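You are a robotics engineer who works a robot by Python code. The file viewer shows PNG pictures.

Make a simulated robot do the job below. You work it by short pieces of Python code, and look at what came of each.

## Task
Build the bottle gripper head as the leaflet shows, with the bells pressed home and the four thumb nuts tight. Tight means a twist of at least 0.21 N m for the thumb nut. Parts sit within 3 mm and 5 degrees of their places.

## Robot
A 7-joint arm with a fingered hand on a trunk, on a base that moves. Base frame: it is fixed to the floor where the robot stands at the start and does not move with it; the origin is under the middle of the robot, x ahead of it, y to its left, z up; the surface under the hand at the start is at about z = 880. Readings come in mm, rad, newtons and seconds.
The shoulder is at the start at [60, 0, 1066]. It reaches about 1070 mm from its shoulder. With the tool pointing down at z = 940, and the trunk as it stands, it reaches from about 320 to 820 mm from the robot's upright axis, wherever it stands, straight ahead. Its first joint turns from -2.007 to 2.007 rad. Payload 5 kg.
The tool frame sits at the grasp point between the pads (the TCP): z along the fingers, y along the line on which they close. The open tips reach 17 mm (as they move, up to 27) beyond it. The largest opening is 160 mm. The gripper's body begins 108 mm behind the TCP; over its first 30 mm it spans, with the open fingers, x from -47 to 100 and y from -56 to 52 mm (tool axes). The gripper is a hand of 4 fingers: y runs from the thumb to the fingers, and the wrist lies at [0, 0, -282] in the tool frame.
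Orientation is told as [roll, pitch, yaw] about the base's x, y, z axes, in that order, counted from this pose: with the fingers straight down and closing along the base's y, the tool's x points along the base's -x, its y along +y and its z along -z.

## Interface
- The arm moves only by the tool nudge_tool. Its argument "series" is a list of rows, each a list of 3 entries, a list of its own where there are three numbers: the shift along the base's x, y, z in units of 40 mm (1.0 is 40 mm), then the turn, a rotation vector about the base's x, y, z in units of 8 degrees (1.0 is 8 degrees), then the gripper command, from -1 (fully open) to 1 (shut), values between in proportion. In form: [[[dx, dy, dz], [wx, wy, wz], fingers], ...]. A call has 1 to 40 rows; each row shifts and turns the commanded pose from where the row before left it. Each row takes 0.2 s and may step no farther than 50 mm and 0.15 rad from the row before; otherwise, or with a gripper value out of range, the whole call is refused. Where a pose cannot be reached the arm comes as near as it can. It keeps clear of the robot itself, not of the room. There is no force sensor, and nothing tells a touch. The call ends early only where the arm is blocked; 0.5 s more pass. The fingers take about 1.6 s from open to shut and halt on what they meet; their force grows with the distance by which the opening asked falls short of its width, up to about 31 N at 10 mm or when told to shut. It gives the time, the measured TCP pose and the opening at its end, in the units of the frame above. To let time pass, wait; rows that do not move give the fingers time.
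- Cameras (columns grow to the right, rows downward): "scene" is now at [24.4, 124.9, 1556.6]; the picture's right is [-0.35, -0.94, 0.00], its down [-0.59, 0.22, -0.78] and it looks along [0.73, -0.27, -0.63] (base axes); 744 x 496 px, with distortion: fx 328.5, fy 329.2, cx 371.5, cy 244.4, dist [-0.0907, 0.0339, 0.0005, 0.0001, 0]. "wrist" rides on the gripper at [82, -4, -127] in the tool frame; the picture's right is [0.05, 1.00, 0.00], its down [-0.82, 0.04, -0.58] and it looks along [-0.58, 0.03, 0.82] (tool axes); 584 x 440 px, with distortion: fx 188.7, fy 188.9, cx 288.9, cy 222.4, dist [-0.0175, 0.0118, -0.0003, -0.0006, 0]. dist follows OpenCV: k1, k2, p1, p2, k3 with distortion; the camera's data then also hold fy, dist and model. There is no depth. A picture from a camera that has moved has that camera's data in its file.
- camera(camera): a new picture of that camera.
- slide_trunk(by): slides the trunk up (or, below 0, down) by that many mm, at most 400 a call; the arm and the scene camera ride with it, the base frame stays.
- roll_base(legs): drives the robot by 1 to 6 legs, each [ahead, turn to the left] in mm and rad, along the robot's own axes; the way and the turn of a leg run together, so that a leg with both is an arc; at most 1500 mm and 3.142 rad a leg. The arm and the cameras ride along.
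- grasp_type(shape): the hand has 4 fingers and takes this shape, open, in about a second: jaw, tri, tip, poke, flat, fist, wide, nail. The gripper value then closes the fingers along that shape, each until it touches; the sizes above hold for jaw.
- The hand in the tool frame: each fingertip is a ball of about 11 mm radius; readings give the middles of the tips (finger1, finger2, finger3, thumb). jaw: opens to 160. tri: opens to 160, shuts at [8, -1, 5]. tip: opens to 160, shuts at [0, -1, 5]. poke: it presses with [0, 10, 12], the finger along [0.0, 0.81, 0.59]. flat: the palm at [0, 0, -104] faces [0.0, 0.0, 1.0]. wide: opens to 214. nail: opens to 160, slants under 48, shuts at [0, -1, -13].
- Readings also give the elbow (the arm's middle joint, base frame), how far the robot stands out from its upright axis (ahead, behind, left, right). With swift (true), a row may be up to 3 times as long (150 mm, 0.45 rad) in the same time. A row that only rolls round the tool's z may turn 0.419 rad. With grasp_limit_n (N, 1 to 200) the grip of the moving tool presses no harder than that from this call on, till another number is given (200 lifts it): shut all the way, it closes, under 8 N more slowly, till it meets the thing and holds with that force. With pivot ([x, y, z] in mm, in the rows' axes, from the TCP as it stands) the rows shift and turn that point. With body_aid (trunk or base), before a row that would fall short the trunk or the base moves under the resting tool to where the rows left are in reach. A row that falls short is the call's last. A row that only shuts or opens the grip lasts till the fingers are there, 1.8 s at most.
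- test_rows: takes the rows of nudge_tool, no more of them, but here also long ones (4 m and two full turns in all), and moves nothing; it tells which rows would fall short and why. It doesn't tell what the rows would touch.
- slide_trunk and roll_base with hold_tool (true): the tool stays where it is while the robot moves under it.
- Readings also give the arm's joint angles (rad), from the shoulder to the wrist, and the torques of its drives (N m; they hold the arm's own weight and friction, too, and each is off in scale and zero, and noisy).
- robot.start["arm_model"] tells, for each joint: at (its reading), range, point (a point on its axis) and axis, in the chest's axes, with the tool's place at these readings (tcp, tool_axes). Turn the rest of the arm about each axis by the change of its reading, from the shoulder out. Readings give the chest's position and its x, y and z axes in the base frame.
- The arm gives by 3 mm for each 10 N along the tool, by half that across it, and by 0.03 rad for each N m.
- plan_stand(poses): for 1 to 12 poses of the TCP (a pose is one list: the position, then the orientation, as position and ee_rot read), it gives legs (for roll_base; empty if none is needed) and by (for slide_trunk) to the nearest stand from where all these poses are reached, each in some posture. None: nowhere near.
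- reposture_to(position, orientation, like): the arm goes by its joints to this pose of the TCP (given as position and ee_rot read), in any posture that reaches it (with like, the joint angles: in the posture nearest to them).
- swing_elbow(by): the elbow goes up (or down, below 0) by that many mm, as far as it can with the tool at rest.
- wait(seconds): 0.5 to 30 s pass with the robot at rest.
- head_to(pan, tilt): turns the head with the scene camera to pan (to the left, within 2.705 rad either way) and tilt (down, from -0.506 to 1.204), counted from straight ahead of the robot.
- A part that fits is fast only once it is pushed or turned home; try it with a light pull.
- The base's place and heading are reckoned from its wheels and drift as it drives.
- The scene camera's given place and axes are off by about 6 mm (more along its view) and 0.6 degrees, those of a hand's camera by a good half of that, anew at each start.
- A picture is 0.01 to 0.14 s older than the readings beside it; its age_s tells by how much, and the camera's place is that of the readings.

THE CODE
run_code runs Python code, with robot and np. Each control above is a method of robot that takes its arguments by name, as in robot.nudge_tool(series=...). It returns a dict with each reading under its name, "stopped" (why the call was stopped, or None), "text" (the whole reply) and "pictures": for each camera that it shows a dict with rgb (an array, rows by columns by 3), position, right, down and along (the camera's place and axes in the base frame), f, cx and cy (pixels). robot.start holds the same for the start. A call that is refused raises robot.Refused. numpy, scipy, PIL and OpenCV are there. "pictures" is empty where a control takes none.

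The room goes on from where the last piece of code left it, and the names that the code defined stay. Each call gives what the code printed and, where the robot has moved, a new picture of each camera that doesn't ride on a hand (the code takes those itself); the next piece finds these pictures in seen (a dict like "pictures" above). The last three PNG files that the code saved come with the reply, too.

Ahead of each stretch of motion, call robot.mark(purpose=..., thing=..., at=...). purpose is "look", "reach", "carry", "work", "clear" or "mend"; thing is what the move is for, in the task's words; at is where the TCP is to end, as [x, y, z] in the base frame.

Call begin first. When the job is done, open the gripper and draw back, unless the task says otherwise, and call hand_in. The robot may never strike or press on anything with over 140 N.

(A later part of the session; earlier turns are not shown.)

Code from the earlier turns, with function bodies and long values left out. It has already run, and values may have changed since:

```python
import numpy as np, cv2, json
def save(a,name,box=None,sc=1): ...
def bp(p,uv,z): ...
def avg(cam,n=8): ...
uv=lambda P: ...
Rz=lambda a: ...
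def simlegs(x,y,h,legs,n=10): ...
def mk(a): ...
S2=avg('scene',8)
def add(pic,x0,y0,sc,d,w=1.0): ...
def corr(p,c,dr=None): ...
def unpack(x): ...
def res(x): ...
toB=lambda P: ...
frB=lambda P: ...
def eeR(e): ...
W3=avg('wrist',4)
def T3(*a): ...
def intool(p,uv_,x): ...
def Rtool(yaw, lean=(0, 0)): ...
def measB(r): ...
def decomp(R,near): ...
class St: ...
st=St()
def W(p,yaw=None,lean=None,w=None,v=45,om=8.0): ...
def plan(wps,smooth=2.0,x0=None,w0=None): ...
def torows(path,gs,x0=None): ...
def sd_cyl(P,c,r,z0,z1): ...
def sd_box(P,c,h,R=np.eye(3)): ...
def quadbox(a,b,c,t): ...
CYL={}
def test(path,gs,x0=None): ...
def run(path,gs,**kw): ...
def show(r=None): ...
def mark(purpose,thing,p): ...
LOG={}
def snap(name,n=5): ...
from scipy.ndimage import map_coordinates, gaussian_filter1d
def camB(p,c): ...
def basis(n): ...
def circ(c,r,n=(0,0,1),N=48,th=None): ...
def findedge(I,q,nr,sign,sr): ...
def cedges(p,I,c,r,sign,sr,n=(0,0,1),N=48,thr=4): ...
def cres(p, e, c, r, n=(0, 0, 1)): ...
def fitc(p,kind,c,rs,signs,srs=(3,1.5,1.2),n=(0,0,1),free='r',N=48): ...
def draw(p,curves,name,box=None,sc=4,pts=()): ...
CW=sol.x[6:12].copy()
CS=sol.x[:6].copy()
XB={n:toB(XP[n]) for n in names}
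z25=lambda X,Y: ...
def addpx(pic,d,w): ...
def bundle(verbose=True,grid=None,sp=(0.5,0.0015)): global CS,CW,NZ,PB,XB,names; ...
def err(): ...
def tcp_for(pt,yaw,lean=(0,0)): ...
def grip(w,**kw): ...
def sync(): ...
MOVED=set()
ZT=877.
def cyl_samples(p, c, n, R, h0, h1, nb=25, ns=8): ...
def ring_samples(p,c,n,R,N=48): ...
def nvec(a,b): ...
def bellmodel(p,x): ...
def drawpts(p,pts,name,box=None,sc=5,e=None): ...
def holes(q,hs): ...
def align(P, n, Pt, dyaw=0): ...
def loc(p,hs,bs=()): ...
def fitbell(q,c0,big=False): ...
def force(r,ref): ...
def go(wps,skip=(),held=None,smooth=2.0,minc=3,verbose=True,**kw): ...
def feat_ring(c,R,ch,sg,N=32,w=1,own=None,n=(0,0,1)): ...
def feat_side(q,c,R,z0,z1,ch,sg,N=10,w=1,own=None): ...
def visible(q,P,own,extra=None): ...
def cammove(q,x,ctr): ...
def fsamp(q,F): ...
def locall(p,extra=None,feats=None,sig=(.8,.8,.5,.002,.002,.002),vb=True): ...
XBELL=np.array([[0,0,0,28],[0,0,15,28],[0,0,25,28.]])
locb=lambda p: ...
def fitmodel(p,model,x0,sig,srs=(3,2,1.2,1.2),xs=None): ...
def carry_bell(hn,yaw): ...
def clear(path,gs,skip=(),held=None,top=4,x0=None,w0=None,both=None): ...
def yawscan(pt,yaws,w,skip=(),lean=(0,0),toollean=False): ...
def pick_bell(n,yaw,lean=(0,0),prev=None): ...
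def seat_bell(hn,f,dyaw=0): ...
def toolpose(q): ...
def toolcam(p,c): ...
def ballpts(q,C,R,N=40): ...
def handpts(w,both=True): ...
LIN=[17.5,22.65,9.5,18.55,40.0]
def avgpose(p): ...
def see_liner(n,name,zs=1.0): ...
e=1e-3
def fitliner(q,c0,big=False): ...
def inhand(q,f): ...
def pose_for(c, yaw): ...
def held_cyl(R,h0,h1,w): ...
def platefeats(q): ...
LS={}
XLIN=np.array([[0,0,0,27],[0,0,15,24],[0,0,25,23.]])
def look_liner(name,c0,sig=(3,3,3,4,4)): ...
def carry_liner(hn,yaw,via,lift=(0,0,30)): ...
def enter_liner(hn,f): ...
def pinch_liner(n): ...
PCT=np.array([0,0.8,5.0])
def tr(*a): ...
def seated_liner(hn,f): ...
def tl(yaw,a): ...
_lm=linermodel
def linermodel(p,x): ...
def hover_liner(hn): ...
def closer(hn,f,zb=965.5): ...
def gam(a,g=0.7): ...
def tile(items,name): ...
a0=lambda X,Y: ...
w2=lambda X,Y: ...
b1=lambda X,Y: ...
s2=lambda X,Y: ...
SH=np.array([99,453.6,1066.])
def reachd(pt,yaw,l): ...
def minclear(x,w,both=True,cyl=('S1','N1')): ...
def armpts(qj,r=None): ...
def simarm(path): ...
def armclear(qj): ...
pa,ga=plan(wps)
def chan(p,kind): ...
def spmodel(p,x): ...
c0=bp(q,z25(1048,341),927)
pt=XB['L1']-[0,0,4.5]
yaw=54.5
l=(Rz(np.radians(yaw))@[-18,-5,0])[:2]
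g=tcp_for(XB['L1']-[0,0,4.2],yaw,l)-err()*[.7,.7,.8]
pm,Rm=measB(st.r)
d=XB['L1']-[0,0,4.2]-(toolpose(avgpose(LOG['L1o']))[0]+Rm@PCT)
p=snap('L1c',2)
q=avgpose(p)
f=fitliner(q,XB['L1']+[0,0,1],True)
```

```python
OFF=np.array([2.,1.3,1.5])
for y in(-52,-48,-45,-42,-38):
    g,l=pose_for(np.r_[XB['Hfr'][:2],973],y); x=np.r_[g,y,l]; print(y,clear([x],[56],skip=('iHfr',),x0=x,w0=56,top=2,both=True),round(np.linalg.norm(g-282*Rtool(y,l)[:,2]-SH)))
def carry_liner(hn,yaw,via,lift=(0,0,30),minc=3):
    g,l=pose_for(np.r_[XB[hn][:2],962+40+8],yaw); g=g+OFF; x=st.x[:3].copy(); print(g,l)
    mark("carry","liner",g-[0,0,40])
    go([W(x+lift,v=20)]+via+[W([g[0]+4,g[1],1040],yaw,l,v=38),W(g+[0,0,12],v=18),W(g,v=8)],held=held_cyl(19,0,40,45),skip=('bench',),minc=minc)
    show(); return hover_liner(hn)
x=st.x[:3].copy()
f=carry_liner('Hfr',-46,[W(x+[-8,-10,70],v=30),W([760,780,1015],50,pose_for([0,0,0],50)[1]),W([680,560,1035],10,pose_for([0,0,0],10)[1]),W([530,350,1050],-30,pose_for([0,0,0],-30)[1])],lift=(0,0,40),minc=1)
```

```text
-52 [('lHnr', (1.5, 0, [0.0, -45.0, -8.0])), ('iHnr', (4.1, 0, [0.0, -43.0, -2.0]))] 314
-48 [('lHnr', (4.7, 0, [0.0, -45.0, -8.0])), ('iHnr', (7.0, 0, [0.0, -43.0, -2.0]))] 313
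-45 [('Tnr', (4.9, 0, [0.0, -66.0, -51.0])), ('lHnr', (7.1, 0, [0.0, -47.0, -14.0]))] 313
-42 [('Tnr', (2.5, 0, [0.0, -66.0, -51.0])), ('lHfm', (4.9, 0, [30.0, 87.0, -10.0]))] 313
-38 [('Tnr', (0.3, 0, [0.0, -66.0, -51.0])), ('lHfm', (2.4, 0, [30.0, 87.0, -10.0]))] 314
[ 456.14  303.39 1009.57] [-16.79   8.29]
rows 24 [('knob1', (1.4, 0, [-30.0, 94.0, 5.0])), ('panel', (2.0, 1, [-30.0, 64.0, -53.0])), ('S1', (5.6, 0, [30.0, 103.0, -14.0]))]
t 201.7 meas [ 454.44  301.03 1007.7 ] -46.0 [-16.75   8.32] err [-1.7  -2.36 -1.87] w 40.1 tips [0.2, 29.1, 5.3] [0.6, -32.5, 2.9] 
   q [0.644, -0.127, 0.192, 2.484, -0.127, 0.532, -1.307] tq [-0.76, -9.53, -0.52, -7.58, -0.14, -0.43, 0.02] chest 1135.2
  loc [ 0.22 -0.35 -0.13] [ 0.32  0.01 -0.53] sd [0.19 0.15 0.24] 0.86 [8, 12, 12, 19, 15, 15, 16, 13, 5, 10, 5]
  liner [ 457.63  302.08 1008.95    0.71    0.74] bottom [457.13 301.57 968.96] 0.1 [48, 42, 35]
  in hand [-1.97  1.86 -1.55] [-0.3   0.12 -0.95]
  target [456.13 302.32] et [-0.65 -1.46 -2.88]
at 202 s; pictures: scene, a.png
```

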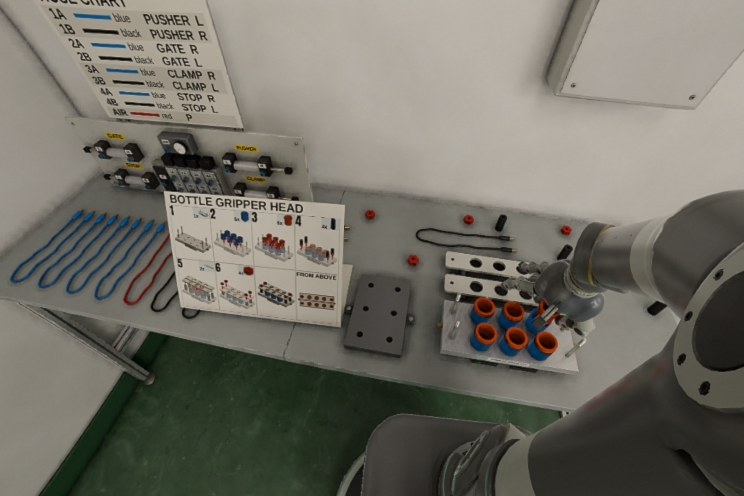

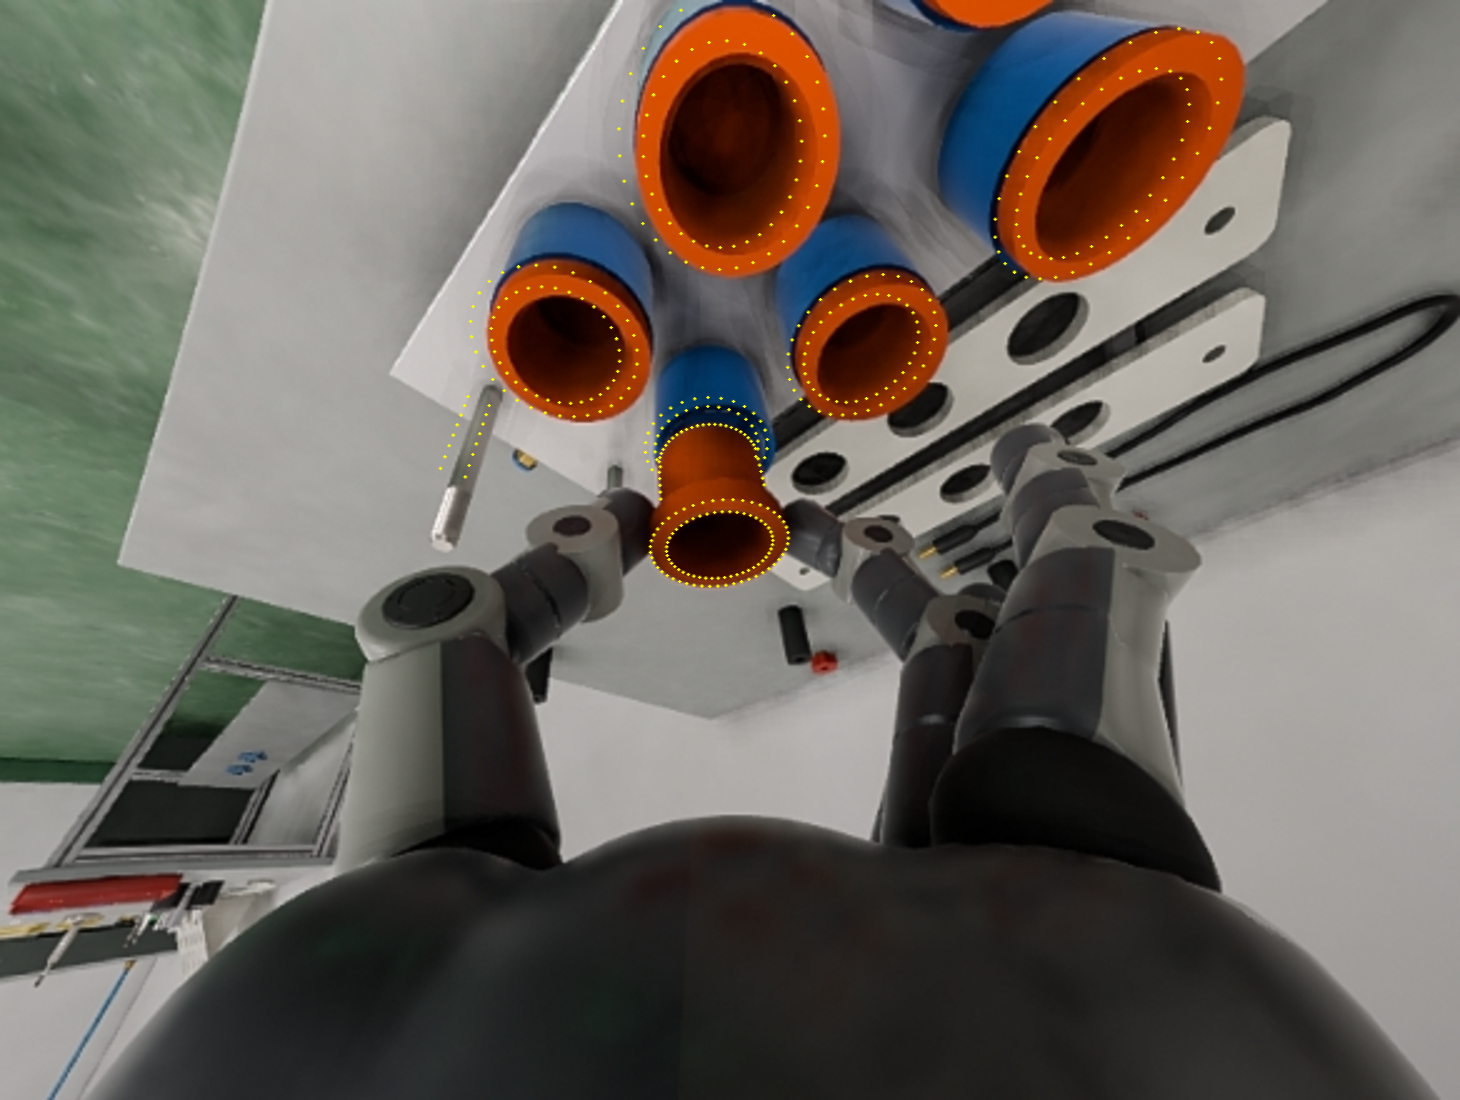

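```python
def locall(p,extra=None,feats=None,sig=(2.5,2.5,1.0,.003,.003,.003),vb=True):
    q=camB(p,CW); Fs=[]
    for F in (feats or platefeats)(q):
        ok=visible(q,F['P'],F['own'],extra)
        if ok.sum()>=5: Fs.append({**F,'P':F['P'][ok],'T':F['T'][ok],'O':F['O'][ok]})
    ctr=measB(p['r'])[0]
    def model(pp,x):
        a=cammove(q,x,ctr); return [fsamp(a,F)+(F['ch'],F['sg'],F['w']) for F in Fs]
    # coarse search of the shift by summed edge strength
    G={}
    for F in Fs:
        if F['ch'] not in G: I=cv2.GaussianBlur(chan(p,F['ch']),(0,0),1.0); G[F['ch']]=(cv2.Sobel(I,-1,1,0)/8,cv2.Sobel(I,-1,0,1)/8)
    best=(-1,None)
    for dx in np.arange(-6,6.1,1.):
        for dy in np.arange(-6,6.1,1.):
            s=0
            for a,nr,ch,sg,w in model(None,np.array([dx,dy,0,0,0,0])):
                g=sum(map_coordinates(G[ch][k],[a[:,1],a[:,0]],order=1)*nr[:,k] for k in(0,1)); s+=np.sqrt(np.clip(np.abs(g) if sg==0 else g*sg,0,None)).sum()*w
            if s>best[0]: best=(s,[dx,dy,0,0,0,0])
    f=fitmodel(q,model,np.zeros(6),sig,srs=(2.5,1.5,1.2),xs=best[1]); a=cammove(q,f['x'],ctr); a['pts']=f['pts']
    if vb: print('  loc',f['x'][:3],f['x'][3:]*1000,'sd',f['sd'][:3],round(f['rms'],2),f['n'])
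    return a
f=hover_liner('Hfr')
Sx=avg('scene',6); qs=camB(Sx,CS); q2=camB(S2,CS)
for nm,c,R,ch,sg in(('tray screw',XB['scr'],4,'gray',-1),('N2',XB['N2'],4,'R',1),('Pnl',XB['Pnl'],4.5,'gray',1),('Pfl',XB['Pfl'],4.5,'gray',1)):
    o=[fitc(z,ch,c,[R],[sg],srs=(2,1.2,1.2),N=16) for z in(q2,qs)]; print(nm,[None if k is None else k['c']-c for k in o])
print(st.r['robot x, y, heading'],st.r['chest position'])
```

```text
loc [-3.25 -1.86 -1.11] [-2.33  0.95 -2.43] sd [0.12 0.1  0.22] 0.32 [29, 27, 32, 24, 22, 11, 30, 16, 9, 9, 16]
  liner [ 454.15  300.58 1007.98    0.81    0.9 ] bottom [453.58 299.95 967.99] 0.1 [48, 42, 35]
  in hand [-1.95  1.85 -1.58] [-0.3   0.13 -0.95]
  target [456.13 302.32] et [-4.11 -2.97 -3.87]
tray screw [array([ 1.04, -0.29,  0.  ]), array([ 0.58, -0.02,  0.  ])]
N2 [array([ 2.17, -0.1 ,  0.  ]), array([2.2, 0.1, 0. ])]
Pnl [array([1.17, 0.17, 0.  ]), array([1.23, 0.17, 0.  ])]
Pfl [array([ 0.85, -0.1 ,  0.  ]), array([0.36, 0.46, 0.  ])]
[360.5, 272.8, -0.775] [359.4, 275.5, 1135.2]
at 202 s; pictures: a.png
```

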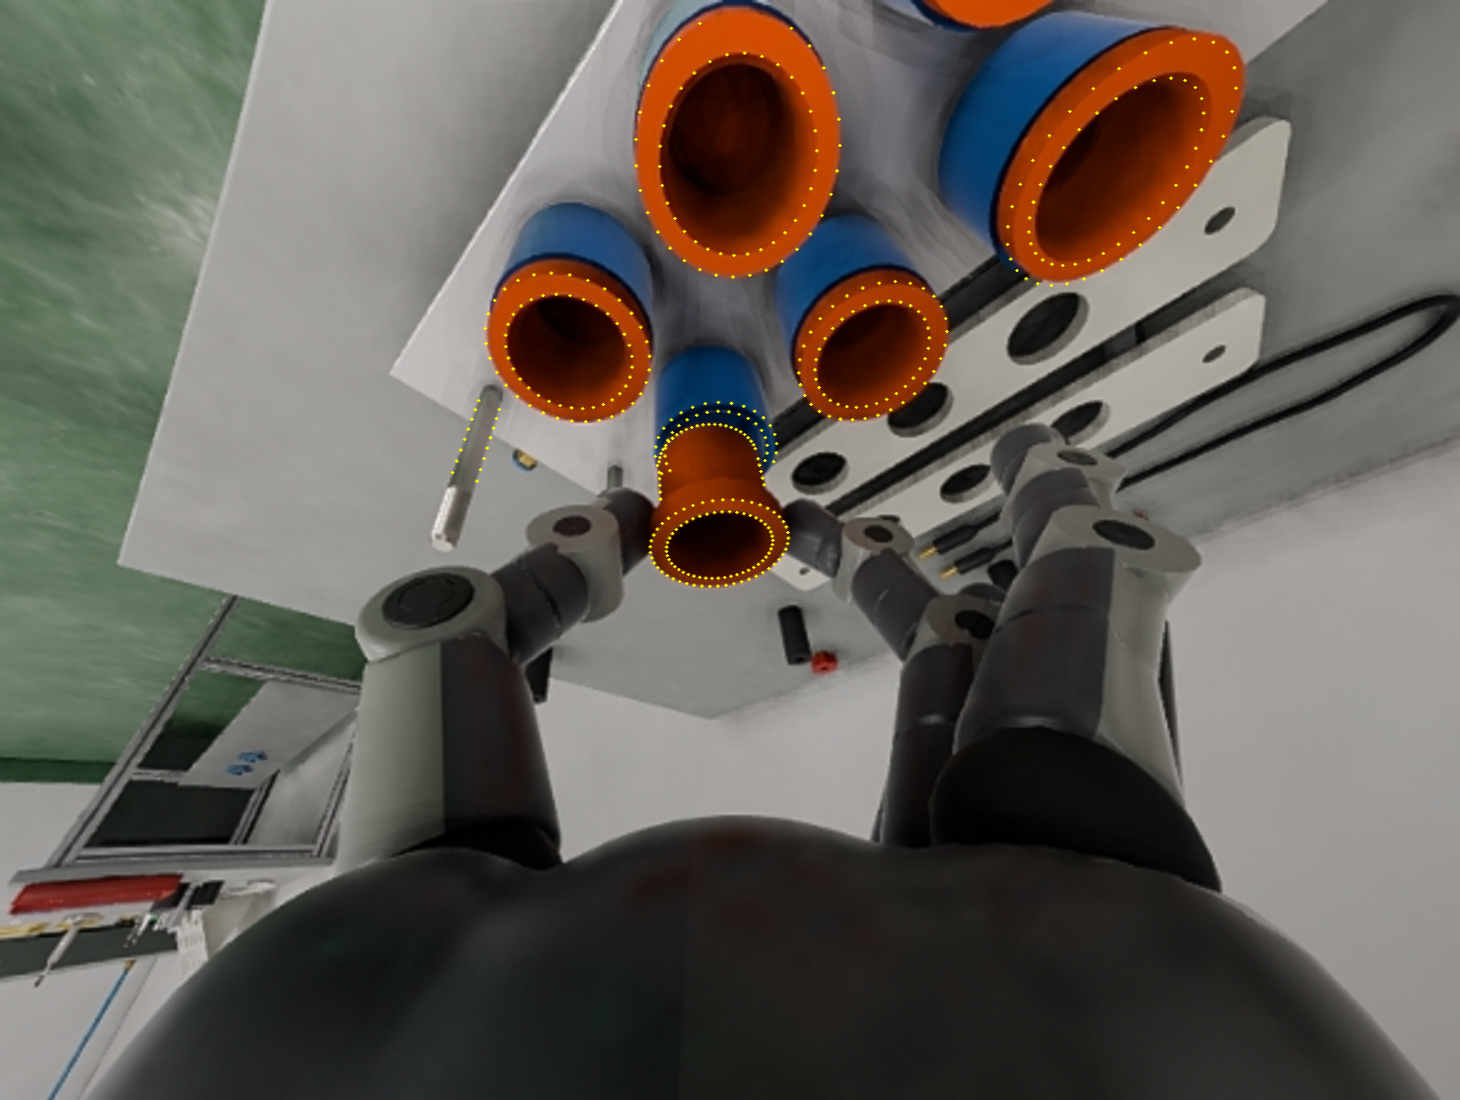

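```python
f['et']*=0.15
f=closer('Hfr',f)
assert np.hypot(*(f['tip'][:2]-XB['Hfr'][:2]))<2.5
f['et']*=0
_g=grip
def grip(w,**kw): return _g(56 if w==58 else w,**kw)
f=enter_liner('Hfr',f)
grip=_g
```

```text
t 202.7 meas [ 457.53  303.21 1006.1 ] -46.3 [-17.65   7.38] err [-0.41 -1.78 -1.06] w 40.1 tips [0.2, 29.1, 5.3] [0.6, -32.5, 2.9] 
   q [0.634, -0.126, 0.171, 2.491, -0.073, 0.511, -1.347] tq [-0.79, -9.29, -1.3, -7.76, 0.04, -0.36, -0.02] chest 1135.2
  loc [-1.47 -0.49 -1.67] [-1.44  1.14 -3.46] sd [0.11 0.1  0.22] 0.31 [29, 28, 31, 23, 22, 10, 30, 16, 11, 9, 16]
  liner [ 456.3   302.58 1006.54   -0.23    0.16] bottom [456.46 302.47 966.54] 0.1 [48, 43, 35]
  in hand [-2.    1.86 -1.51] [-0.3   0.13 -0.95]
  target [456.13 302.32] et [-3.78 -2.5  -2.89]
t 203.7 meas [457.52 303.35 993.9 ] -46.13 [-17.71   7.45] err [-0.25 -1.37 -1.22] w 40.1 tips [0.2, 29.1, 5.3] [0.6, -32.5, 2.9] 
   q [0.634, -0.101, 0.175, 2.505, -0.07, 0.464, -1.325] tq [-0.1, -9.2, -1.01, -7.39, 0.17, -0.34, -0.06] chest 1135.2
  loc [-2.7   0.25 -1.41] [-3.5   1.63 -2.53] sd [0.09 0.08 0.21] 0.33 [29, 26, 30, 24, 22, 9, 28, 15, 7, 15, 16]
  top [456.02 303.19 994.4   -1.03   0.91] [0.33 0.26 0.33 0.27 0.26] tcp [453.91 303.12 992.23]
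t 204.7 meas [457.11 303.05 981.9 ] -46.23 [-17.74   7.36] err [-0.76 -0.98 -1.82] w 40.1 tips [0.2, 29.1, 5.3] [0.6, -32.5, 2.9] 
   q [0.632, -0.072, 0.176, 2.515, -0.068, 0.417, -1.304] tq [-0.24, -9.7, -0.37, -7.03, -0.05, -0.4, 0.04] chest 1135.2
  loc [-1.3  -0.57 -1.11] [-1.95  0.66 -1.79] sd [0.08 0.07 0.19] 0.33 [5, 32, 25, 30, 24, 18, 10, 24, 10, 1, 9, 16]
  top [456.48 302.77 982.62  -0.51   0.07] [0.34 0.26 0.34 0.27 0.26] tcp [454.36 302.74 980.37]
t 205.7 meas [456.41 301.25 974.4 ] -46.38 [-17.2   7.5] err [-1.18 -2.43  0.3 ] w 40.2 tips [0.2, 29.1, 5.3] [-0.4, -31.6, 2.9] 
   q [0.634, -0.049, 0.178, 2.517, -0.082, 0.398, -1.281] tq [-1.24, -6.51, 0.73, -4.56, 0.3, 0.27, 0.1] chest 1135.3
  loc [-2.76 -1.1  -1.94] [-1.17  0.15 -4.05] sd [0.07 0.06 0.18] 0.31 [4, 32, 23, 30, 24, 16, 14, 23, 11, 0, 15]
  top [455.71 301.36 976.36  -0.3   -0.08] [0.33 0.26 0.33 0.26 0.26] tcp [453.66 301.69 973.3 ]
  resists
  loc [-4.1  -0.51 -2.05] [-0.62  0.12 -3.94] sd [0.07 0.06 0.18] 0.31 [5, 29, 23, 30, 23, 18, 14, 24, 12, 14]
  top [456.46 301.32 970.43   0.17   0.21] [0.36 0.29 0.36 0.28 0.28] tcp [453.4  302.44 969.85]
at 207 s; pictures: scene, a.png, b.png
```

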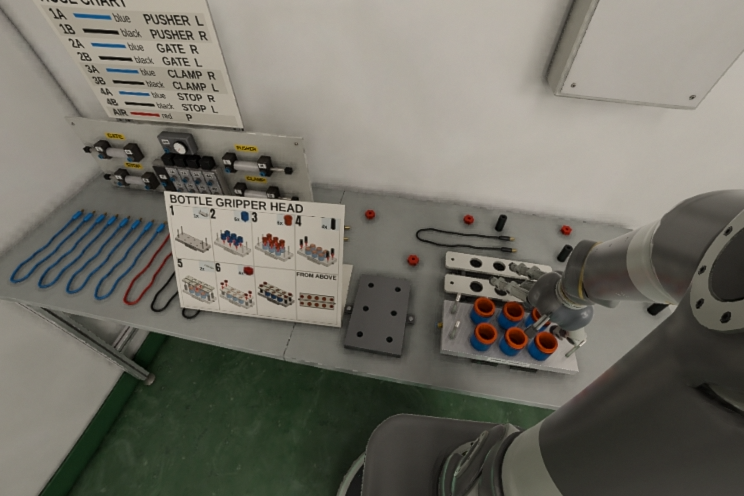

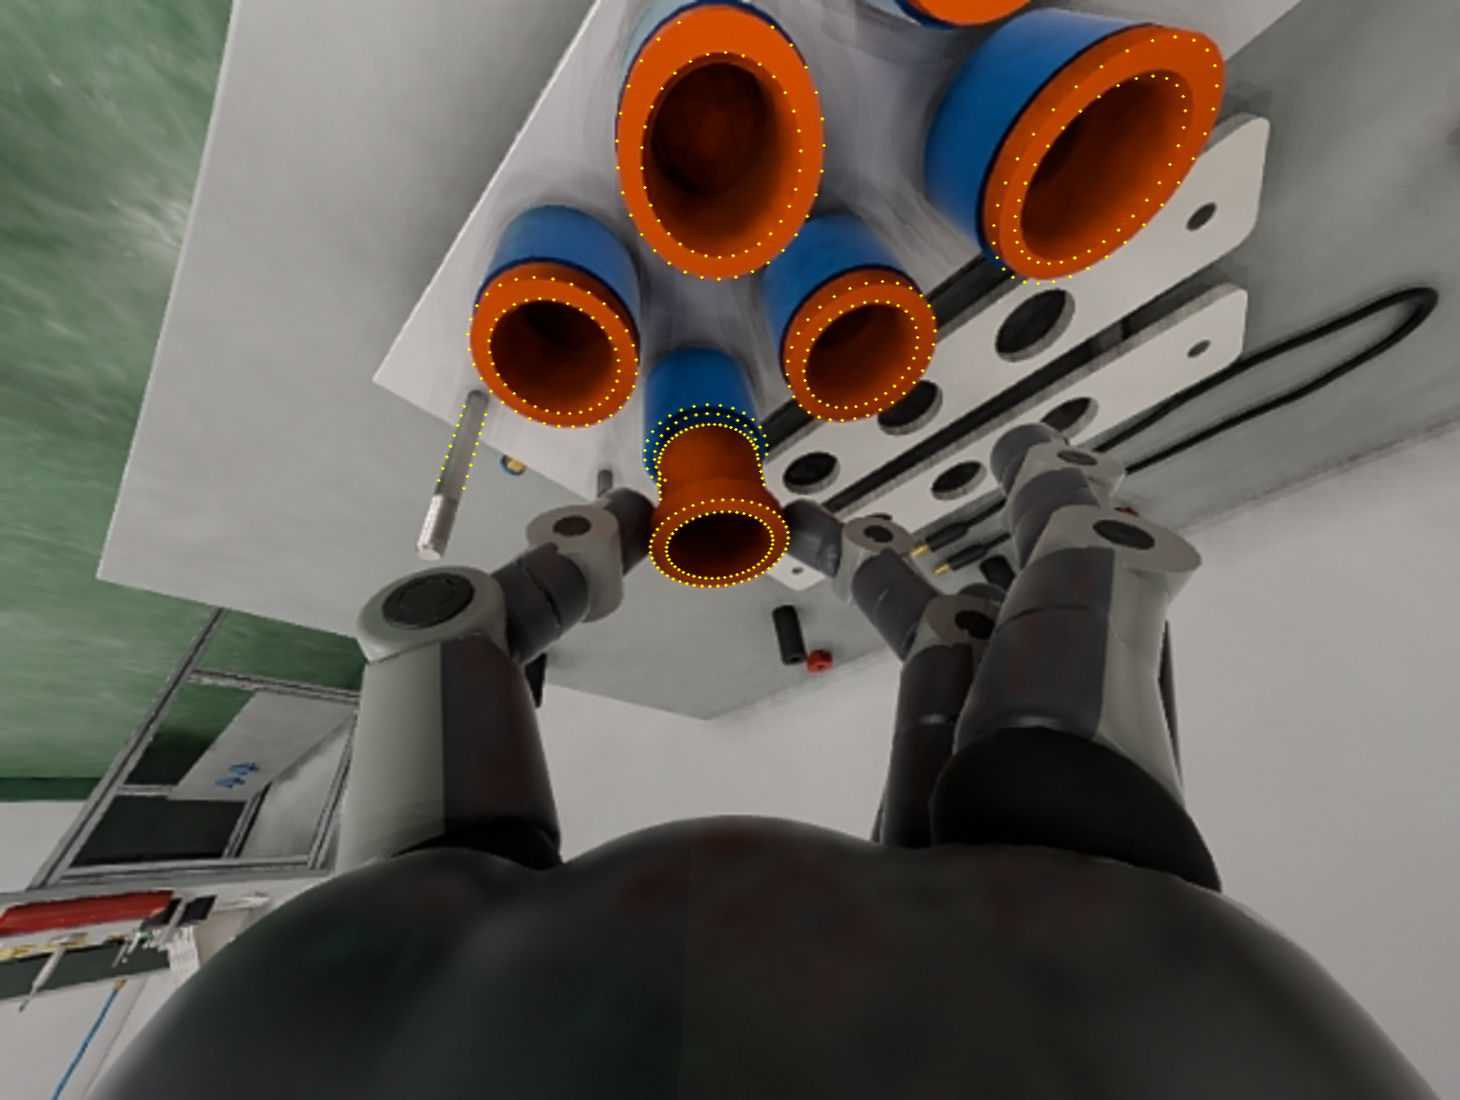

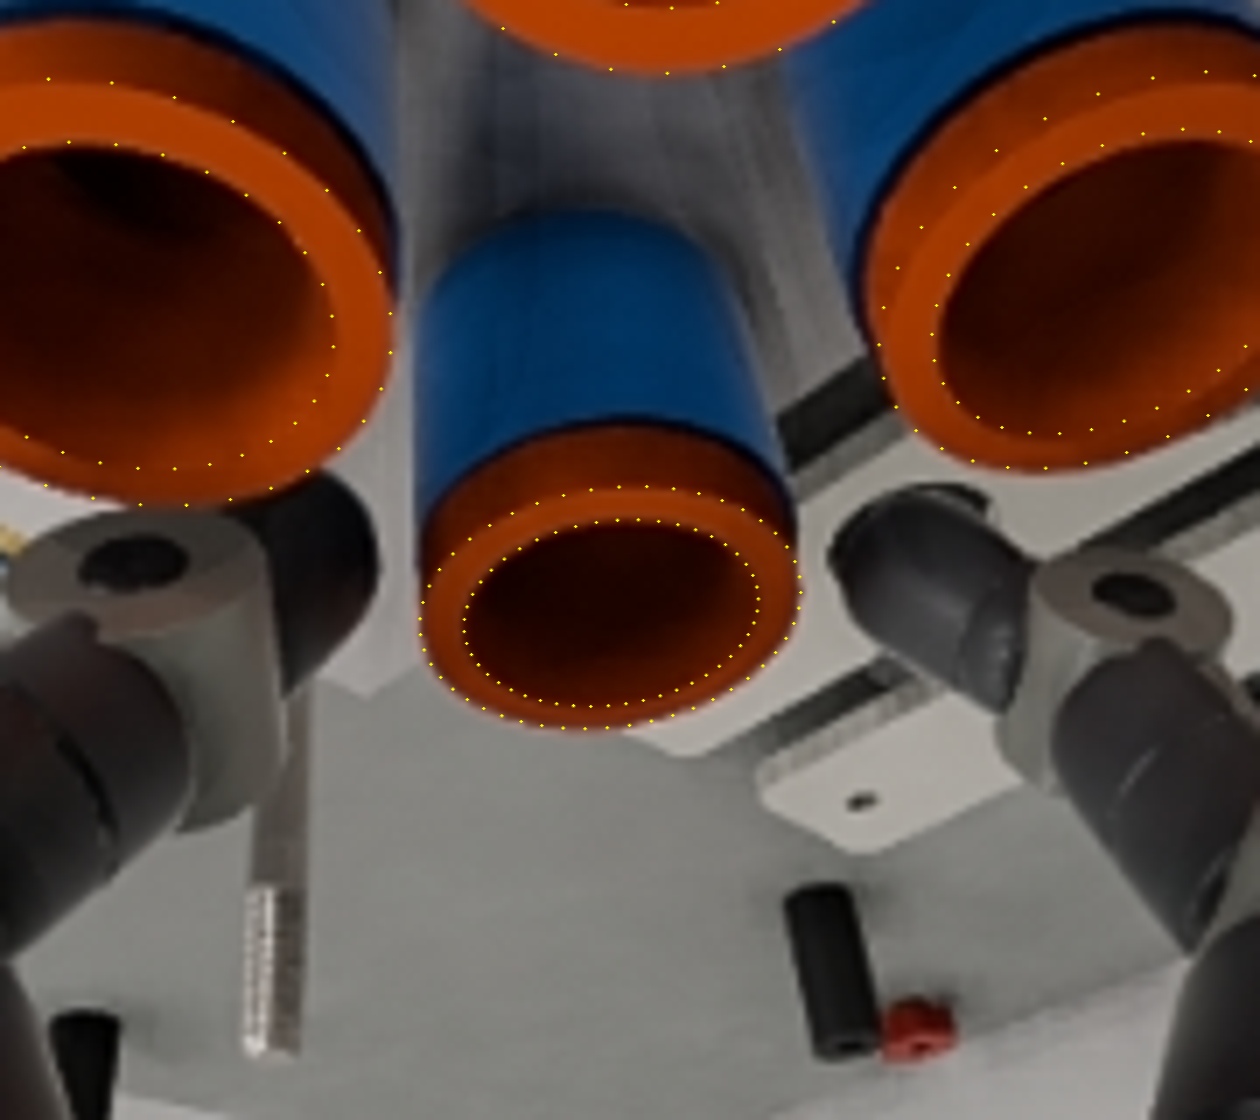

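```python
Hs=['Hnl','Hnm','Hnr','Hfl','Hfm','Hfr']; Ts=['Tnl','Tnr','Tfl','Tfr']
PO=np.mean([XB[h] for h in Hs],0); eu=XB['Hnl']+XB['Hfl']-XB['Hnr']-XB['Hfr']; eu[2]=0; eu/=np.linalg.norm(eu); ev=np.array([eu[1],-eu[0],0]); ez=np.array([0,0,1.])
PP=lambda a,b,z=0: PO+ev*a+eu*b+ez*z
print(PO,np.degrees(np.arctan2(ev[1],ev[0])),{t:(round((XB[t]-PO)@ev,2),round((XB[t]-PO)@eu,2)) for t in Ts})
def feat_line(a,b,O,ch,sg,N,w,own=None):
    P=np.linspace(a,b,N+2)[1:-1]; t=(b-a)/np.linalg.norm(b-a); return dict(P=P,T=np.tile(t,(N,1)),O=np.tile(O,(N,1)),ch=ch,sg=sg,w=w,own=own)
def holefeats(q): return [feat_ring(XB[n],6.3,'gray',1,24,1) for n in Hs if 'i'+n not in CYL]
keep=dict(CYL)
def setstate(bells):
    CYL.clear(); CYL.update({k:v for k,v in keep.items() if k[0] not in 'il' or (k[0]=='i' and k[1:] in bells)})
def edges(d): # d: near, far, right, left offsets
    return [feat_line(PP(-d[0],-d[2]),PP(-d[0],d[3]),-ev,'gray',0,40,1),feat_line(PP(d[1],-d[2]),PP(d[1],d[3]),ev,'gray',0,40,1),feat_line(PP(-d[0],-d[2]),PP(d[1],-d[2]),-eu,'gray',0,20,1),feat_line(PP(-d[0],d[3]),PP(d[1],d[3]),eu,'gray',0,20,1)]
LOG['W3']=dict(W3,r=dict(position=[386.8,-178.3,1103.2],ee_rot=[0,0,-.775],grip_width=160.),x=None)
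for k,bells,ex in(('W3',[],None),('A1',[],None),('B1h',[],XBELL),('B1i',[],XBELL),('Hflh',['Hfm'],XBELL)):
    setstate(bells); q=locall(LOG[k],ex,holefeats)
    d0=np.array([64,64,150,150.]); vis=[visible(q,F['P'],None,ex) for F in edges(d0)]
    def model(p,x): return [tuple(a[v] for a in fsamp(q,F))+('gray',0,1) for F,v in zip(edges(x),vis)]
    g=fitmodel(q,model,d0,[5]*4,srs=(4,2,1.2)); print(k,g['x'],g['sd'],g['n'],round(g['rms'],2))
    if k=='A1': drawpts(q,g['pts'],'a.png',(180,0,400,300),5)
    for t in Ts:
        F0=feat_side(q,XB[t],4,930,972,'gray',0,10); v=visible(q,F0['P'],t,ex)
        if v.sum()<12: continue
        o=(XB[t]-q['position']); lat=np.cross(ez,o); lat/=np.linalg.norm(lat)
        m=lambda p,x: [tuple(a[v] for a in fsamp(q,feat_side(q,XB[t]+lat*x[0],x[1],930,972,'gray',0,10)))+('gray',0,1)]
        s=fitmodel(q,m,[0,4],[2,1],srs=(1.5,1.2)); print('    ',t,'lateral,R',s['x'],s['n'],round(s['rms'],2))
CYL.clear(); CYL.update(keep)
```

```text
[425.37 366.82 922.96] -1.0953678512929068 {'Tnl': (np.float64(-32.02), np.float64(127.97)), 'Tnr': (np.float64(-32.1), np.float64(-128.05)), 'Tfl': (np.float64(32.01), np.float64(128.06)), 'Tfr': (np.float64(31.98), np.float64(-127.98))}
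  loc [0.28 0.09 0.48] [ 0.52 -0.39  0.92] sd [0.66 0.51 0.71] 0.1 [8, 8, 24, 24]
W3 [ 67.18  64.27 151.95 147.54] [0.09 0.23 0.16 0.33] [38, 14, 18, 5] 0.08
     Tnr lateral,R [-0.53  3.52] [15] 0.28
     Tfr lateral,R [-0.27  3.35] [15] 0.18
  loc [-1.59  1.15  0.06] [-0.34  0.3  -0.42] sd [0.35 0.3  0.3 ] 0.11 [24, 24, 24, 24, 24, 14]
A1 [ 63.93  64.17 147.82 147.76] [0.09 0.08 0.24 0.07] [39, 28, 15, 13] 0.1
     Tnl lateral,R [-0.02  3.82] [20] 0.1
     Tnr lateral,R [0.04 3.83] [12] 0.12
     Tfl lateral,R [-0.25  3.99] [19] 0.1
     Tfr lateral,R [0.25 3.9 ] [20] 0.09
  loc [-0.69 -0.3  -0.07] [-0.52  0.19  0.86] sd [0.19 0.15 0.32] 0.1 [18, 24, 24]
B1h [ 63.56  64.12 147.59 148.15] [0.09 0.07 0.05 0.22] [27, 21, 11, 16] 0.1
     Tnl lateral,R [-0.14  4.13] [17] 0.1
     Tnr lateral,R [-0.01  3.84] [20] 0.05
     Tfl lateral,R [0.08 4.08] [19] 0.09
     Tfr lateral,R [-0.   3.9] [19] 0.09
  loc [ 0.02 -0.36  0.57] [ 0.25 -0.2   0.76] sd [0.13 0.11 0.24] 0.1 [24, 24, 7, 24]
B1i [ 63.64  64.44 150.23 148.35] [0.1  0.09 0.13 0.22] [21, 22, 1, 16] 0.11
     Tnl lateral,R [-0.09  3.95] [15] 0.1
     Tnr lateral,R [-0.03  3.89] [20] 0.1
     Tfl lateral,R [-0.06  3.96] [20] 0.08
     Tfr lateral,R [-0.1   3.93] [15] 0.09
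  loc [-0.88 -0.34 -0.48] [ 0.54 -0.28  1.93] sd [0.21 0.17 0.26] 0.09 [14, 24, 24, 21]
Hflh [ 63.61  64.15 150.   148.23] [0.08 0.08 5.   0.19] [22, 18, 0, 12] 0.1
     Tnl lateral,R [-0.2   4.01] [13] 0.1
at 207 s; pictures: a.png
```

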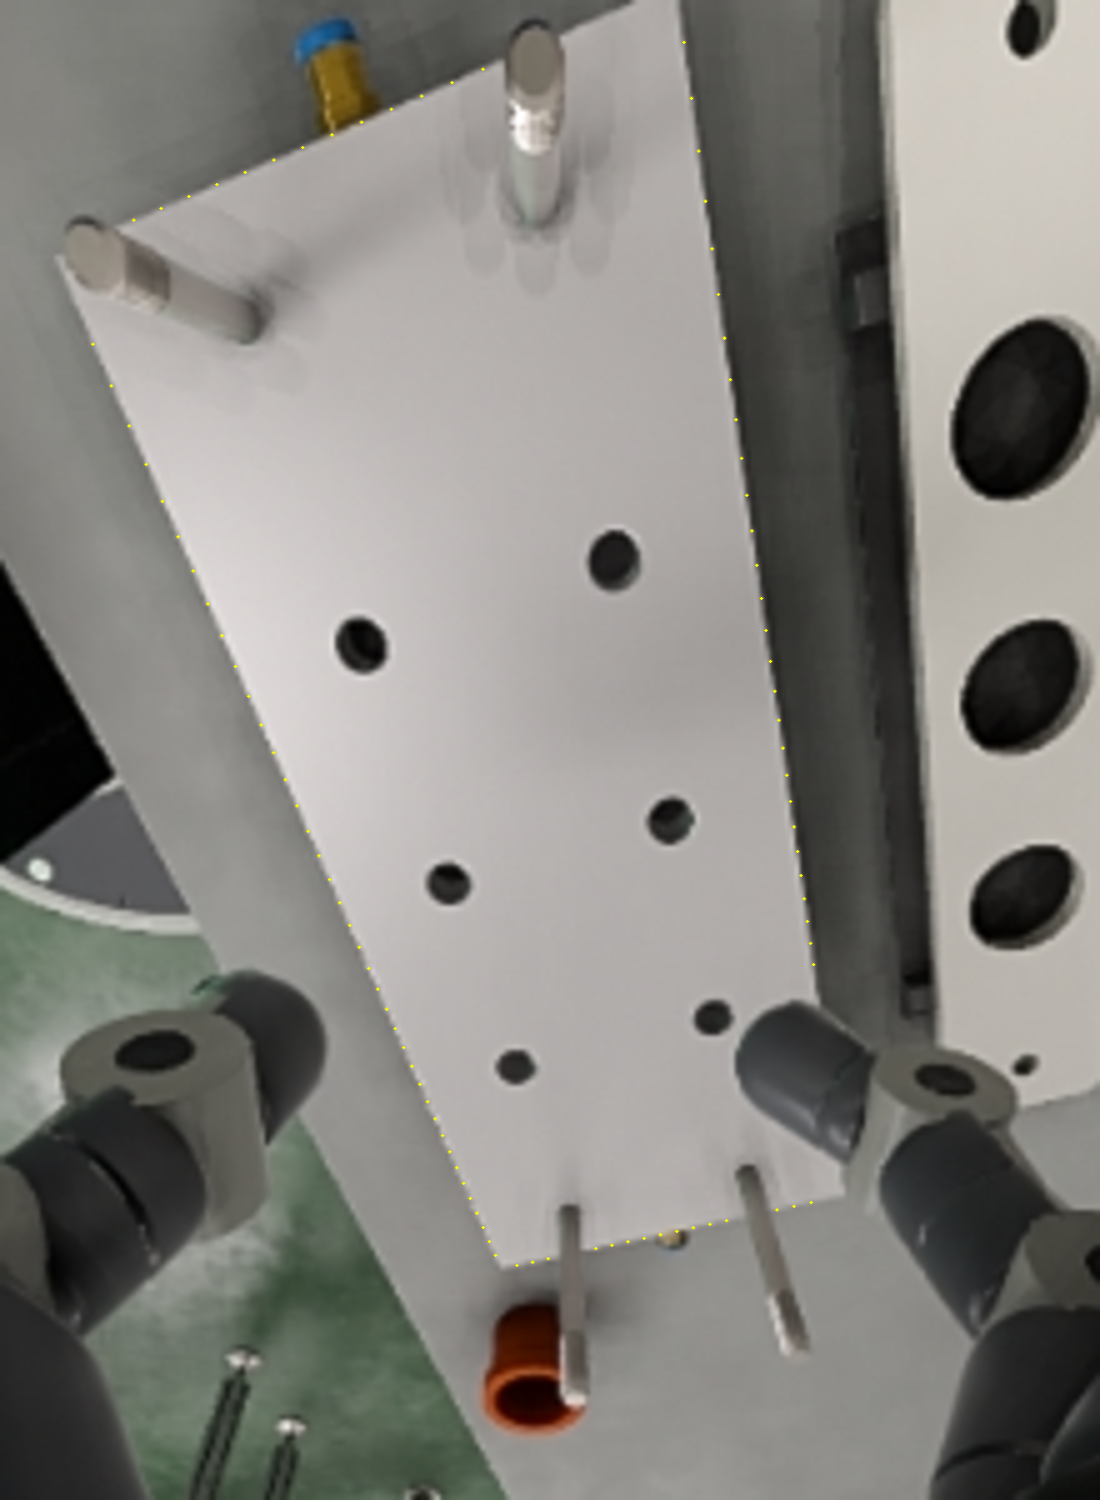

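```python
for t,(a,b) in dict(Tnl=(-32,128),Tnr=(-32,-128),Tfl=(32,128),Tfr=(32,-128)).items(): XB[t]=PP(a,b,80.2); CYL[t]=[XB[t][:2].copy(),4,922,1003.2]
SPS={}
def feat_arc(q,c,R,ch,sg,N=16,w=1,own=None,frac=0.9):
    o=q['position'][:2]-c[:2]; D=np.linalg.norm(o); a=np.arctan2(o[1],o[0]); hw=np.arccos(min(R/D,1))*frac; th=a+np.linspace(-hw,hw,N); rad=np.c_[np.cos(th),np.sin(th),0*th]
    return dict(P=c+R*rad,T=np.cross(ez,rad),O=rad,ch=ch,sg=sg,w=w,own=own)
def platefeats(q,liners=True):
    Fs=[]; o=q['position']-PO
    for F,out in zip(edges([63.8,64.15,147.8,148.1]),(-o@ev>60,o@ev>60,-o@eu>144,o@eu>144)):
        F['w']=0.25 if out else 0.9; Fs.append(F)
    for n in Hs:
        c=XB[n]
        if np.linalg.norm(q['position'][:2]-c[:2])>45: Fs+=[feat_side(q,c,22.85,930,955,'blue',-1,4,.5,('i'+n,'l'+n)),feat_arc(q,c+[0,0,.6],22.8,'blue',-1,10,.4,('i'+n,'l'+n))]
        if liners and 'l'+n in CYL: Fs+=[feat_ring(LS[n],22.6,'red',-1,24,.4,('i'+n,'l'+n)),feat_ring(LS[n],17.5,'R',1,24,.3,('i'+n,'l'+n))]
    for n in Ts:
        if np.linalg.norm(q['position'][:2]-XB[n][:2])>25:
            Fs.append(feat_side(q,XB[n],3.95,928,972,'gray',0,10,.8,n) if 's'+n not in CYL else feat_side(q,XB[n],4.0,984,999,'gray',0,5,.6,(n,'s'+n)))
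    return Fs
acc={n:[] for n in Hs}
for k,ex in(('lHfrk',None),('lHfmk',None),('lHflk',None),('lHnlk',None),('lHfrh',XLIN),('lHfmh',XLIN)):
    done={'lHfrk':Hs,'lHfmk':['Hnl','Hnm','Hnr','Hfl','Hfm'],'lHflk':['Hnl','Hnm','Hnr','Hfl'],'lHnlk':['Hnl','Hnm','Hnr'],'lHfrh':['Hnl','Hnm','Hnr','Hfl','Hfm'],'lHfmh':['Hnl','Hnm','Hnr','Hfl']}[k]
    q=locall(LOG[k],ex,lambda q: platefeats(q,False))
    if k=='lHfrk': drawpts(q,q['pts'],'a.png',None,2.5)
    for n in done:
        if visible(q,circ(LS[n],22.6),('i'+n,'l'+n),ex).mean()>0.8:
            g=fitmodel(q,lambda p,x: _lm(p,x)[:2],np.r_[LS[n],0,0,LIN],[2,2,.3,.3,.3,.1,.1,e,e,e],srs=(3,2,1.2)); acc[n].append(g['x'][:3]-LS[n])
for n in Hs: print(n,np.round(acc[n],1).tolist())
for t in Ts: print(t,yawscan(np.r_[XB[t][:2],966],range(-225,50,15),38,skip=(t,),lean=(-10,0),toollean=True))
```

```text
loc [-3.82 -0.7  -0.88] [-1.45  0.29 -2.07] sd [0.1  0.16 0.16] 0.3 [19, 7, 8, 7, 10, 8, 6, 8, 7, 10, 18]
  loc [-1.45 -0.68 -0.47] [ 0.17 -2.69  2.34] sd [0.11 0.11 0.24] 0.19 [29, 10, 6, 8, 10, 7, 7, 10, 8, 10, 7, 18]
  loc [-1.81 -0.92 -0.89] [ 0.81 -0.15  0.47] sd [0.22 0.22 0.57] 0.34 [15, 16, 5, 8, 10, 7, 5, 10, 17]
  loc [-1.68 -0.23 -0.43] [-0.27  0.31  1.03] sd [0.11 0.17 0.18] 0.19 [13, 17, 8, 7, 10, 7, 10, 7, 10, 6, 10, 7, 6, 20]
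  loc [-1.4  -0.6  -0.55] [ 0.61 -0.11 -2.12] sd [0.18 0.21 0.2 ] 0.2 [19, 7, 12, 6, 10, 6, 8, 8, 7, 8, 10, 20]
  loc [-1.47  0.    1.21] [2.71 0.54 1.52] sd [0.17 0.16 0.15] 0.2 [29, 10, 9, 7, 6, 10, 8, 6, 10, 8, 10, 6, 16, 17]
Hnl [[-0.3, -0.5, 0.3], [-1.6, 0.3, 0.1], [-0.2, -0.5, 0.1]]
Hnm [[0.4, -0.4, 0.4], [-0.2, -1.6, 0.2], [-1.5, -1.7, 0.1], [-1.2, -0.8, 0.1], [0.2, -0.2, 0.2], [-0.1, -1.5, 0.1]]
Hnr [[0.9, -1.0, 0.2], [-0.5, -1.2, 0.1], [0.8, -0.7, 0.0], [0.6, -1.8, -0.1]]
Hfl [[1.2, 1.7, 0.4], [0.7, 0.9, 0.4], [-0.8, 0.6, 0.1], [0.9, 1.8, 0.2], [0.7, 0.9, 0.2]]
Hfm [[2.1, -0.3, 0.4], [1.6, -1.5, 0.3], [1.7, -0.1, 0.3]]
Hfr [[0.9, -1.4, 0.1]]
Tnl -225:7lHnl -210:-4lHnl -195:-13lHnm -180:-6lHnl -165:-15lHfl -150:-15lHfl -135:-6lHfl -120:-11lHfl -105:-11lHfl -90:-2Tfl -75:-1Tfl -60:6Tfl -45:10iHnl -30:2lHnl -15:-4lHnl 0:-7lHnl 15:-5lHnl 30:1lHnl 45:10lHnl
Tnr -225:10lHnr -210:2lHnr -195:-4lHnr -180:-7lHnr -165:-5lHnr -150:1lHnr -135:6Tfr -120:-2Tfr -105:-3Tfr -90:-2Tfr -75:-15lHfr -60:-15lHfr -45:-6lHfr -30:-11lHfr -15:-13lHnm 0:-6lHnr 15:-4lHnm 30:3lHnr 45:14lHnr
Tfl -225:-6lHnl -210:-11lHnl -195:-13lHfm -180:-6lHfl -165:-4lHfm -150:3lHfl -135:14lHfl -120:19Tnl -105:6Tnl -90:-5Tnl -75:-4Tnl -60:8Tnl -45:10iHfl -30:2lHfl -15:-4lHfl 0:-7lHfl 15:-5lHfl 30:1lHfl 45:6Tnl
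Tfr -225:10lHfr -210:2lHfr -195:-4lHfr -180:-7lHfr -165:-5lHfr -150:1lHfr -135:10lHfr -120:18lHnr -105:6Tnr -90:-5Tnr -75:-4Tnr -60:8Tnr -45:7lHfr -30:-4lHfr -15:-13lHfm 0:-6lHfr 15:-15lHnr 30:-15lHnr 45:-6lHnr
at 207 s; pictures: a.png
```

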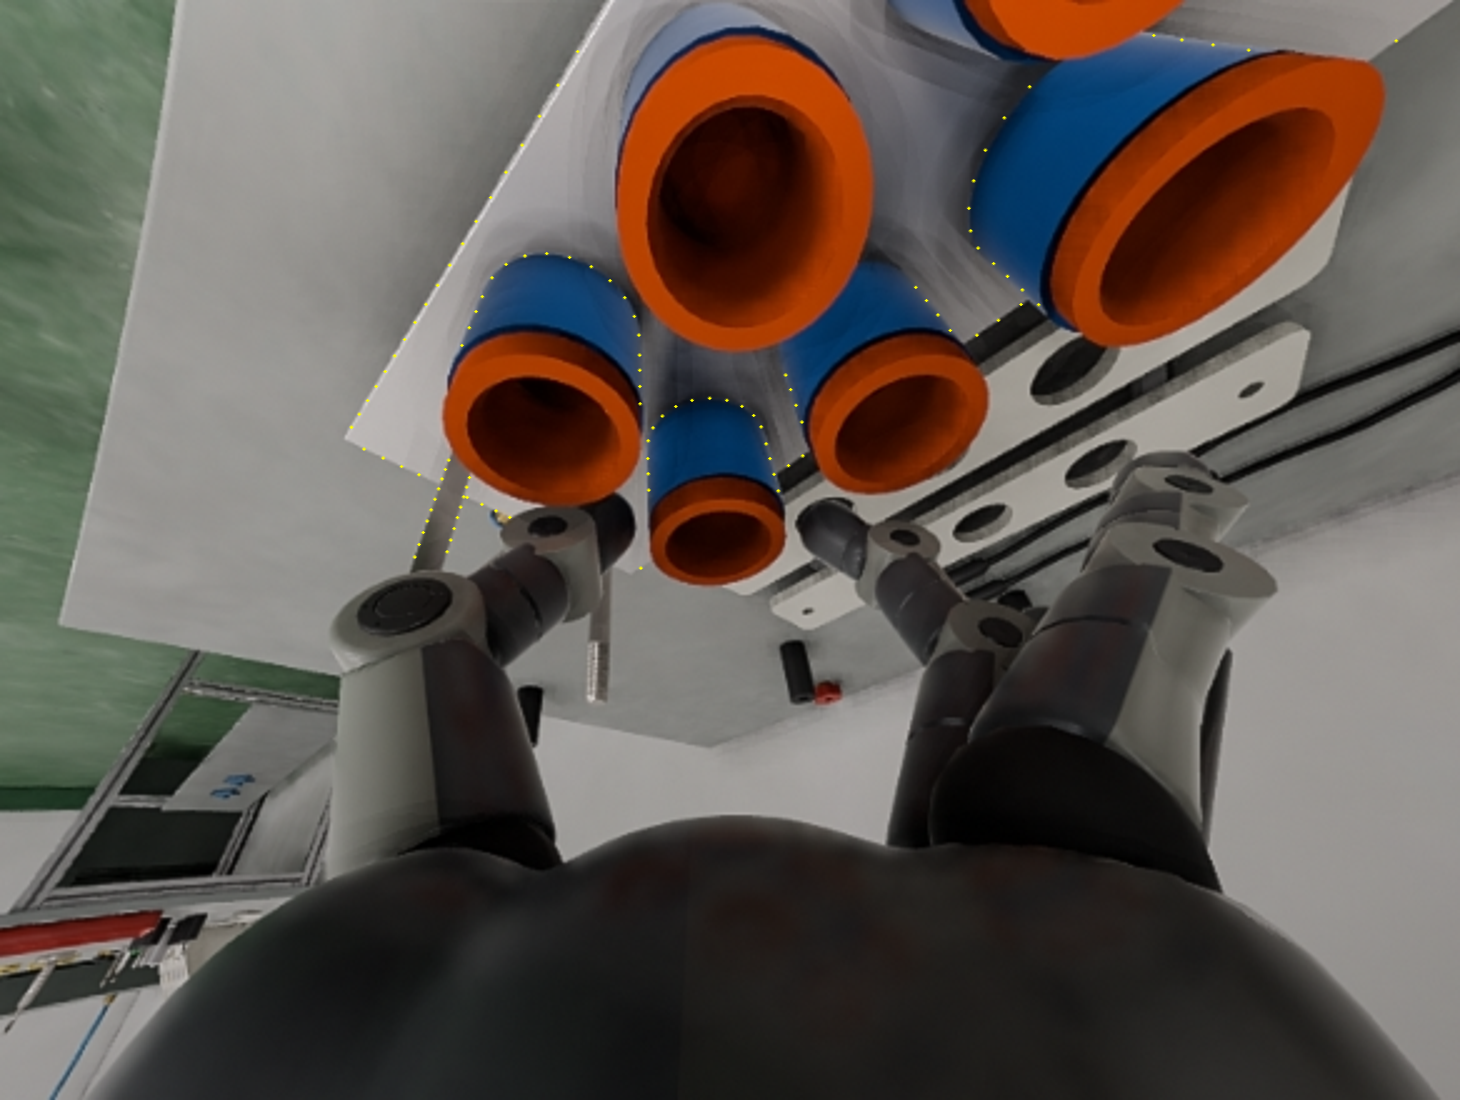

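```python
for n,d in dict(Hnl=(-.5,-.3),Hnm=(-.4,-1),Hnr=(.5,-1.2),Hfl=(.6,1.2),Hfm=(1.8,-.6),Hfr=(.9,-1.4)).items(): LS[n]=np.r_[XB[n][:2]+d,971.4]
SP=[4.5,11.72,51.3]; DS=7.
for n in('S1','S2','S3','S4'): XB[n][2]=928; CYL[n][3]=928
XB['S1'][:2]=[689.7,885.8]
def see_sp(n,name,zs=1.0,wide=True):
    p=snap(name,4); q=avgpose(p); c0=XB[n].copy()
    if wide:
        I=cv2.GaussianBlur(chan(p,'log'),(0,0),1.0); gx,gy=cv2.Sobel(I,-1,1,0)/8,cv2.Sobel(I,-1,0,1)/8; best=(-1,None)
        for dx in np.arange(-7,7.1,1.):
            for dy in np.arange(-7,7.1,1.):
                s=0
                for a,nr,ch,sg,w in spmodel(q,np.r_[XB[n]+[dx,dy,0],0,0,SP]):
                    g=map_coordinates(gx,[a[:,1],a[:,0]],order=1)*nr[:,0]+map_coordinates(gy,[a[:,1],a[:,0]],order=1)*nr[:,1]; s+=np.sqrt(np.clip(g,0,None)).sum()
                if s>best[0]: best=(s,XB[n]+[dx,dy,0])
        c0=best[1]
    f=fitmodel(q,spmodel,np.r_[c0,0,0,SP],[4,4,zs,e,e,.3,.15,.5],srs=(2.5,1.5,1.2))
    print('  spacer',f['x'][:3],'was',XB[n],f['x'][5:],round(f['rms'],2),f['n']); drawpts(q,f['pts'],'a.png',None,2.5); XB[n]=f['x'][:3].copy(); CYL[n][0]=XB[n][:2].copy(); return f
def fitsp(q,c0,n0,sig=(2,2,2,3,3),srs=(3,2,1.2,1.2),model=None):
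    f=fitmodel(q,model or spmodel,np.r_[c0,np.degrees(np.arctan2(n0[:2],n0[2])),SP],list(sig)+[.2,.1,.15],srs=srs)
    f['c']=f['x'][:3]; f['ax']=nvec(*f['x'][3:5]); f['tip']=f['c']-SP[2]*f['ax']; print('  spacer',f['x'],'bottom',f['tip'],round(f['rms'],2),f['n']); return f
def pinch_sp(n):
    g=tcp_for(XB[n]-[0,0,DS],st.x[3],st.x[4:])-err()*[.6,.6,.7]
    go([W(g+[0,0,8],v=16),W(g,v=6)],skip=(n,),smooth=1); show()
    f=see_sp(n,n+'o',.7); pm,Rm=measB(st.r); d=XB[n]-[0,0,DS]-(toolpose(avgpose(LOG[n+'o']))[0]+Rm@PCT); print('  off',d)
    if np.hypot(*d[:2])>2.2 or abs(d[2])>3: go([W(st.x[:3]+d*.8,v=5)],smooth=0,skip=(n,),verbose=False); show()
    grip(0,grasp_limit_n=10); show(); MOVED.add(n); del CYL[n]
    p=snap(n+'c',4); q=avgpose(p); f=fitsp(q,XB[n],ez); drawpts(q,f['pts'],'b.png',(230,140,350,260),8); inhand(q,f)
yaw=-110; l=tl(yaw,-10); x=st.x[:3].copy(); g=tcp_for(XB['S4']-[0,0,DS],yaw,l); mark("reach","spacer",g)
go([W(x+[0,0,26],v=22),W([x[0]+6,x[1],1046],v=38),W([510,150,1046],-80,l,42),W([g[0]-3,g[1]+10,1000],yaw,l),W(g+[0,0,35],v=22)],skip=('iHfr','lHfr'),minc=2)
show(); f=see_sp('S4','S4p',1.5)
```

```text
rows 16 [('lHnr', (8.4, 0, [0.0, -45.0, -8.0])), ('Tnr', (8.7, 0, [0.0, -66.0, -51.0])), ('iHnr', (11.3, 0, [0.0, -43.0, -2.0]))]
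t 211.0 meas [570.78 -41.73 959.2 ] -109.74 [3.44 9.6 ] err [-1.45 -1.46 -1.72] w 41.3 tips [0.0, 30.9, 6.0] [0.3, -34.3, 4.1] 
   q [0.815, 0.764, 0.028, 1.299, -0.545, 1.196, -0.618] tq [-0.29, -28.07, -0.15, -8.43, -0.38, -0.2, 0.0] chest 1135.0
  spacer [574.92 -42.43 927.52] was [572.69 -41.36 928.  ] [ 4.11 11.76 51.14] 0.1 [20, 36, 35]
at 211 s; pictures: scene, a.png
```

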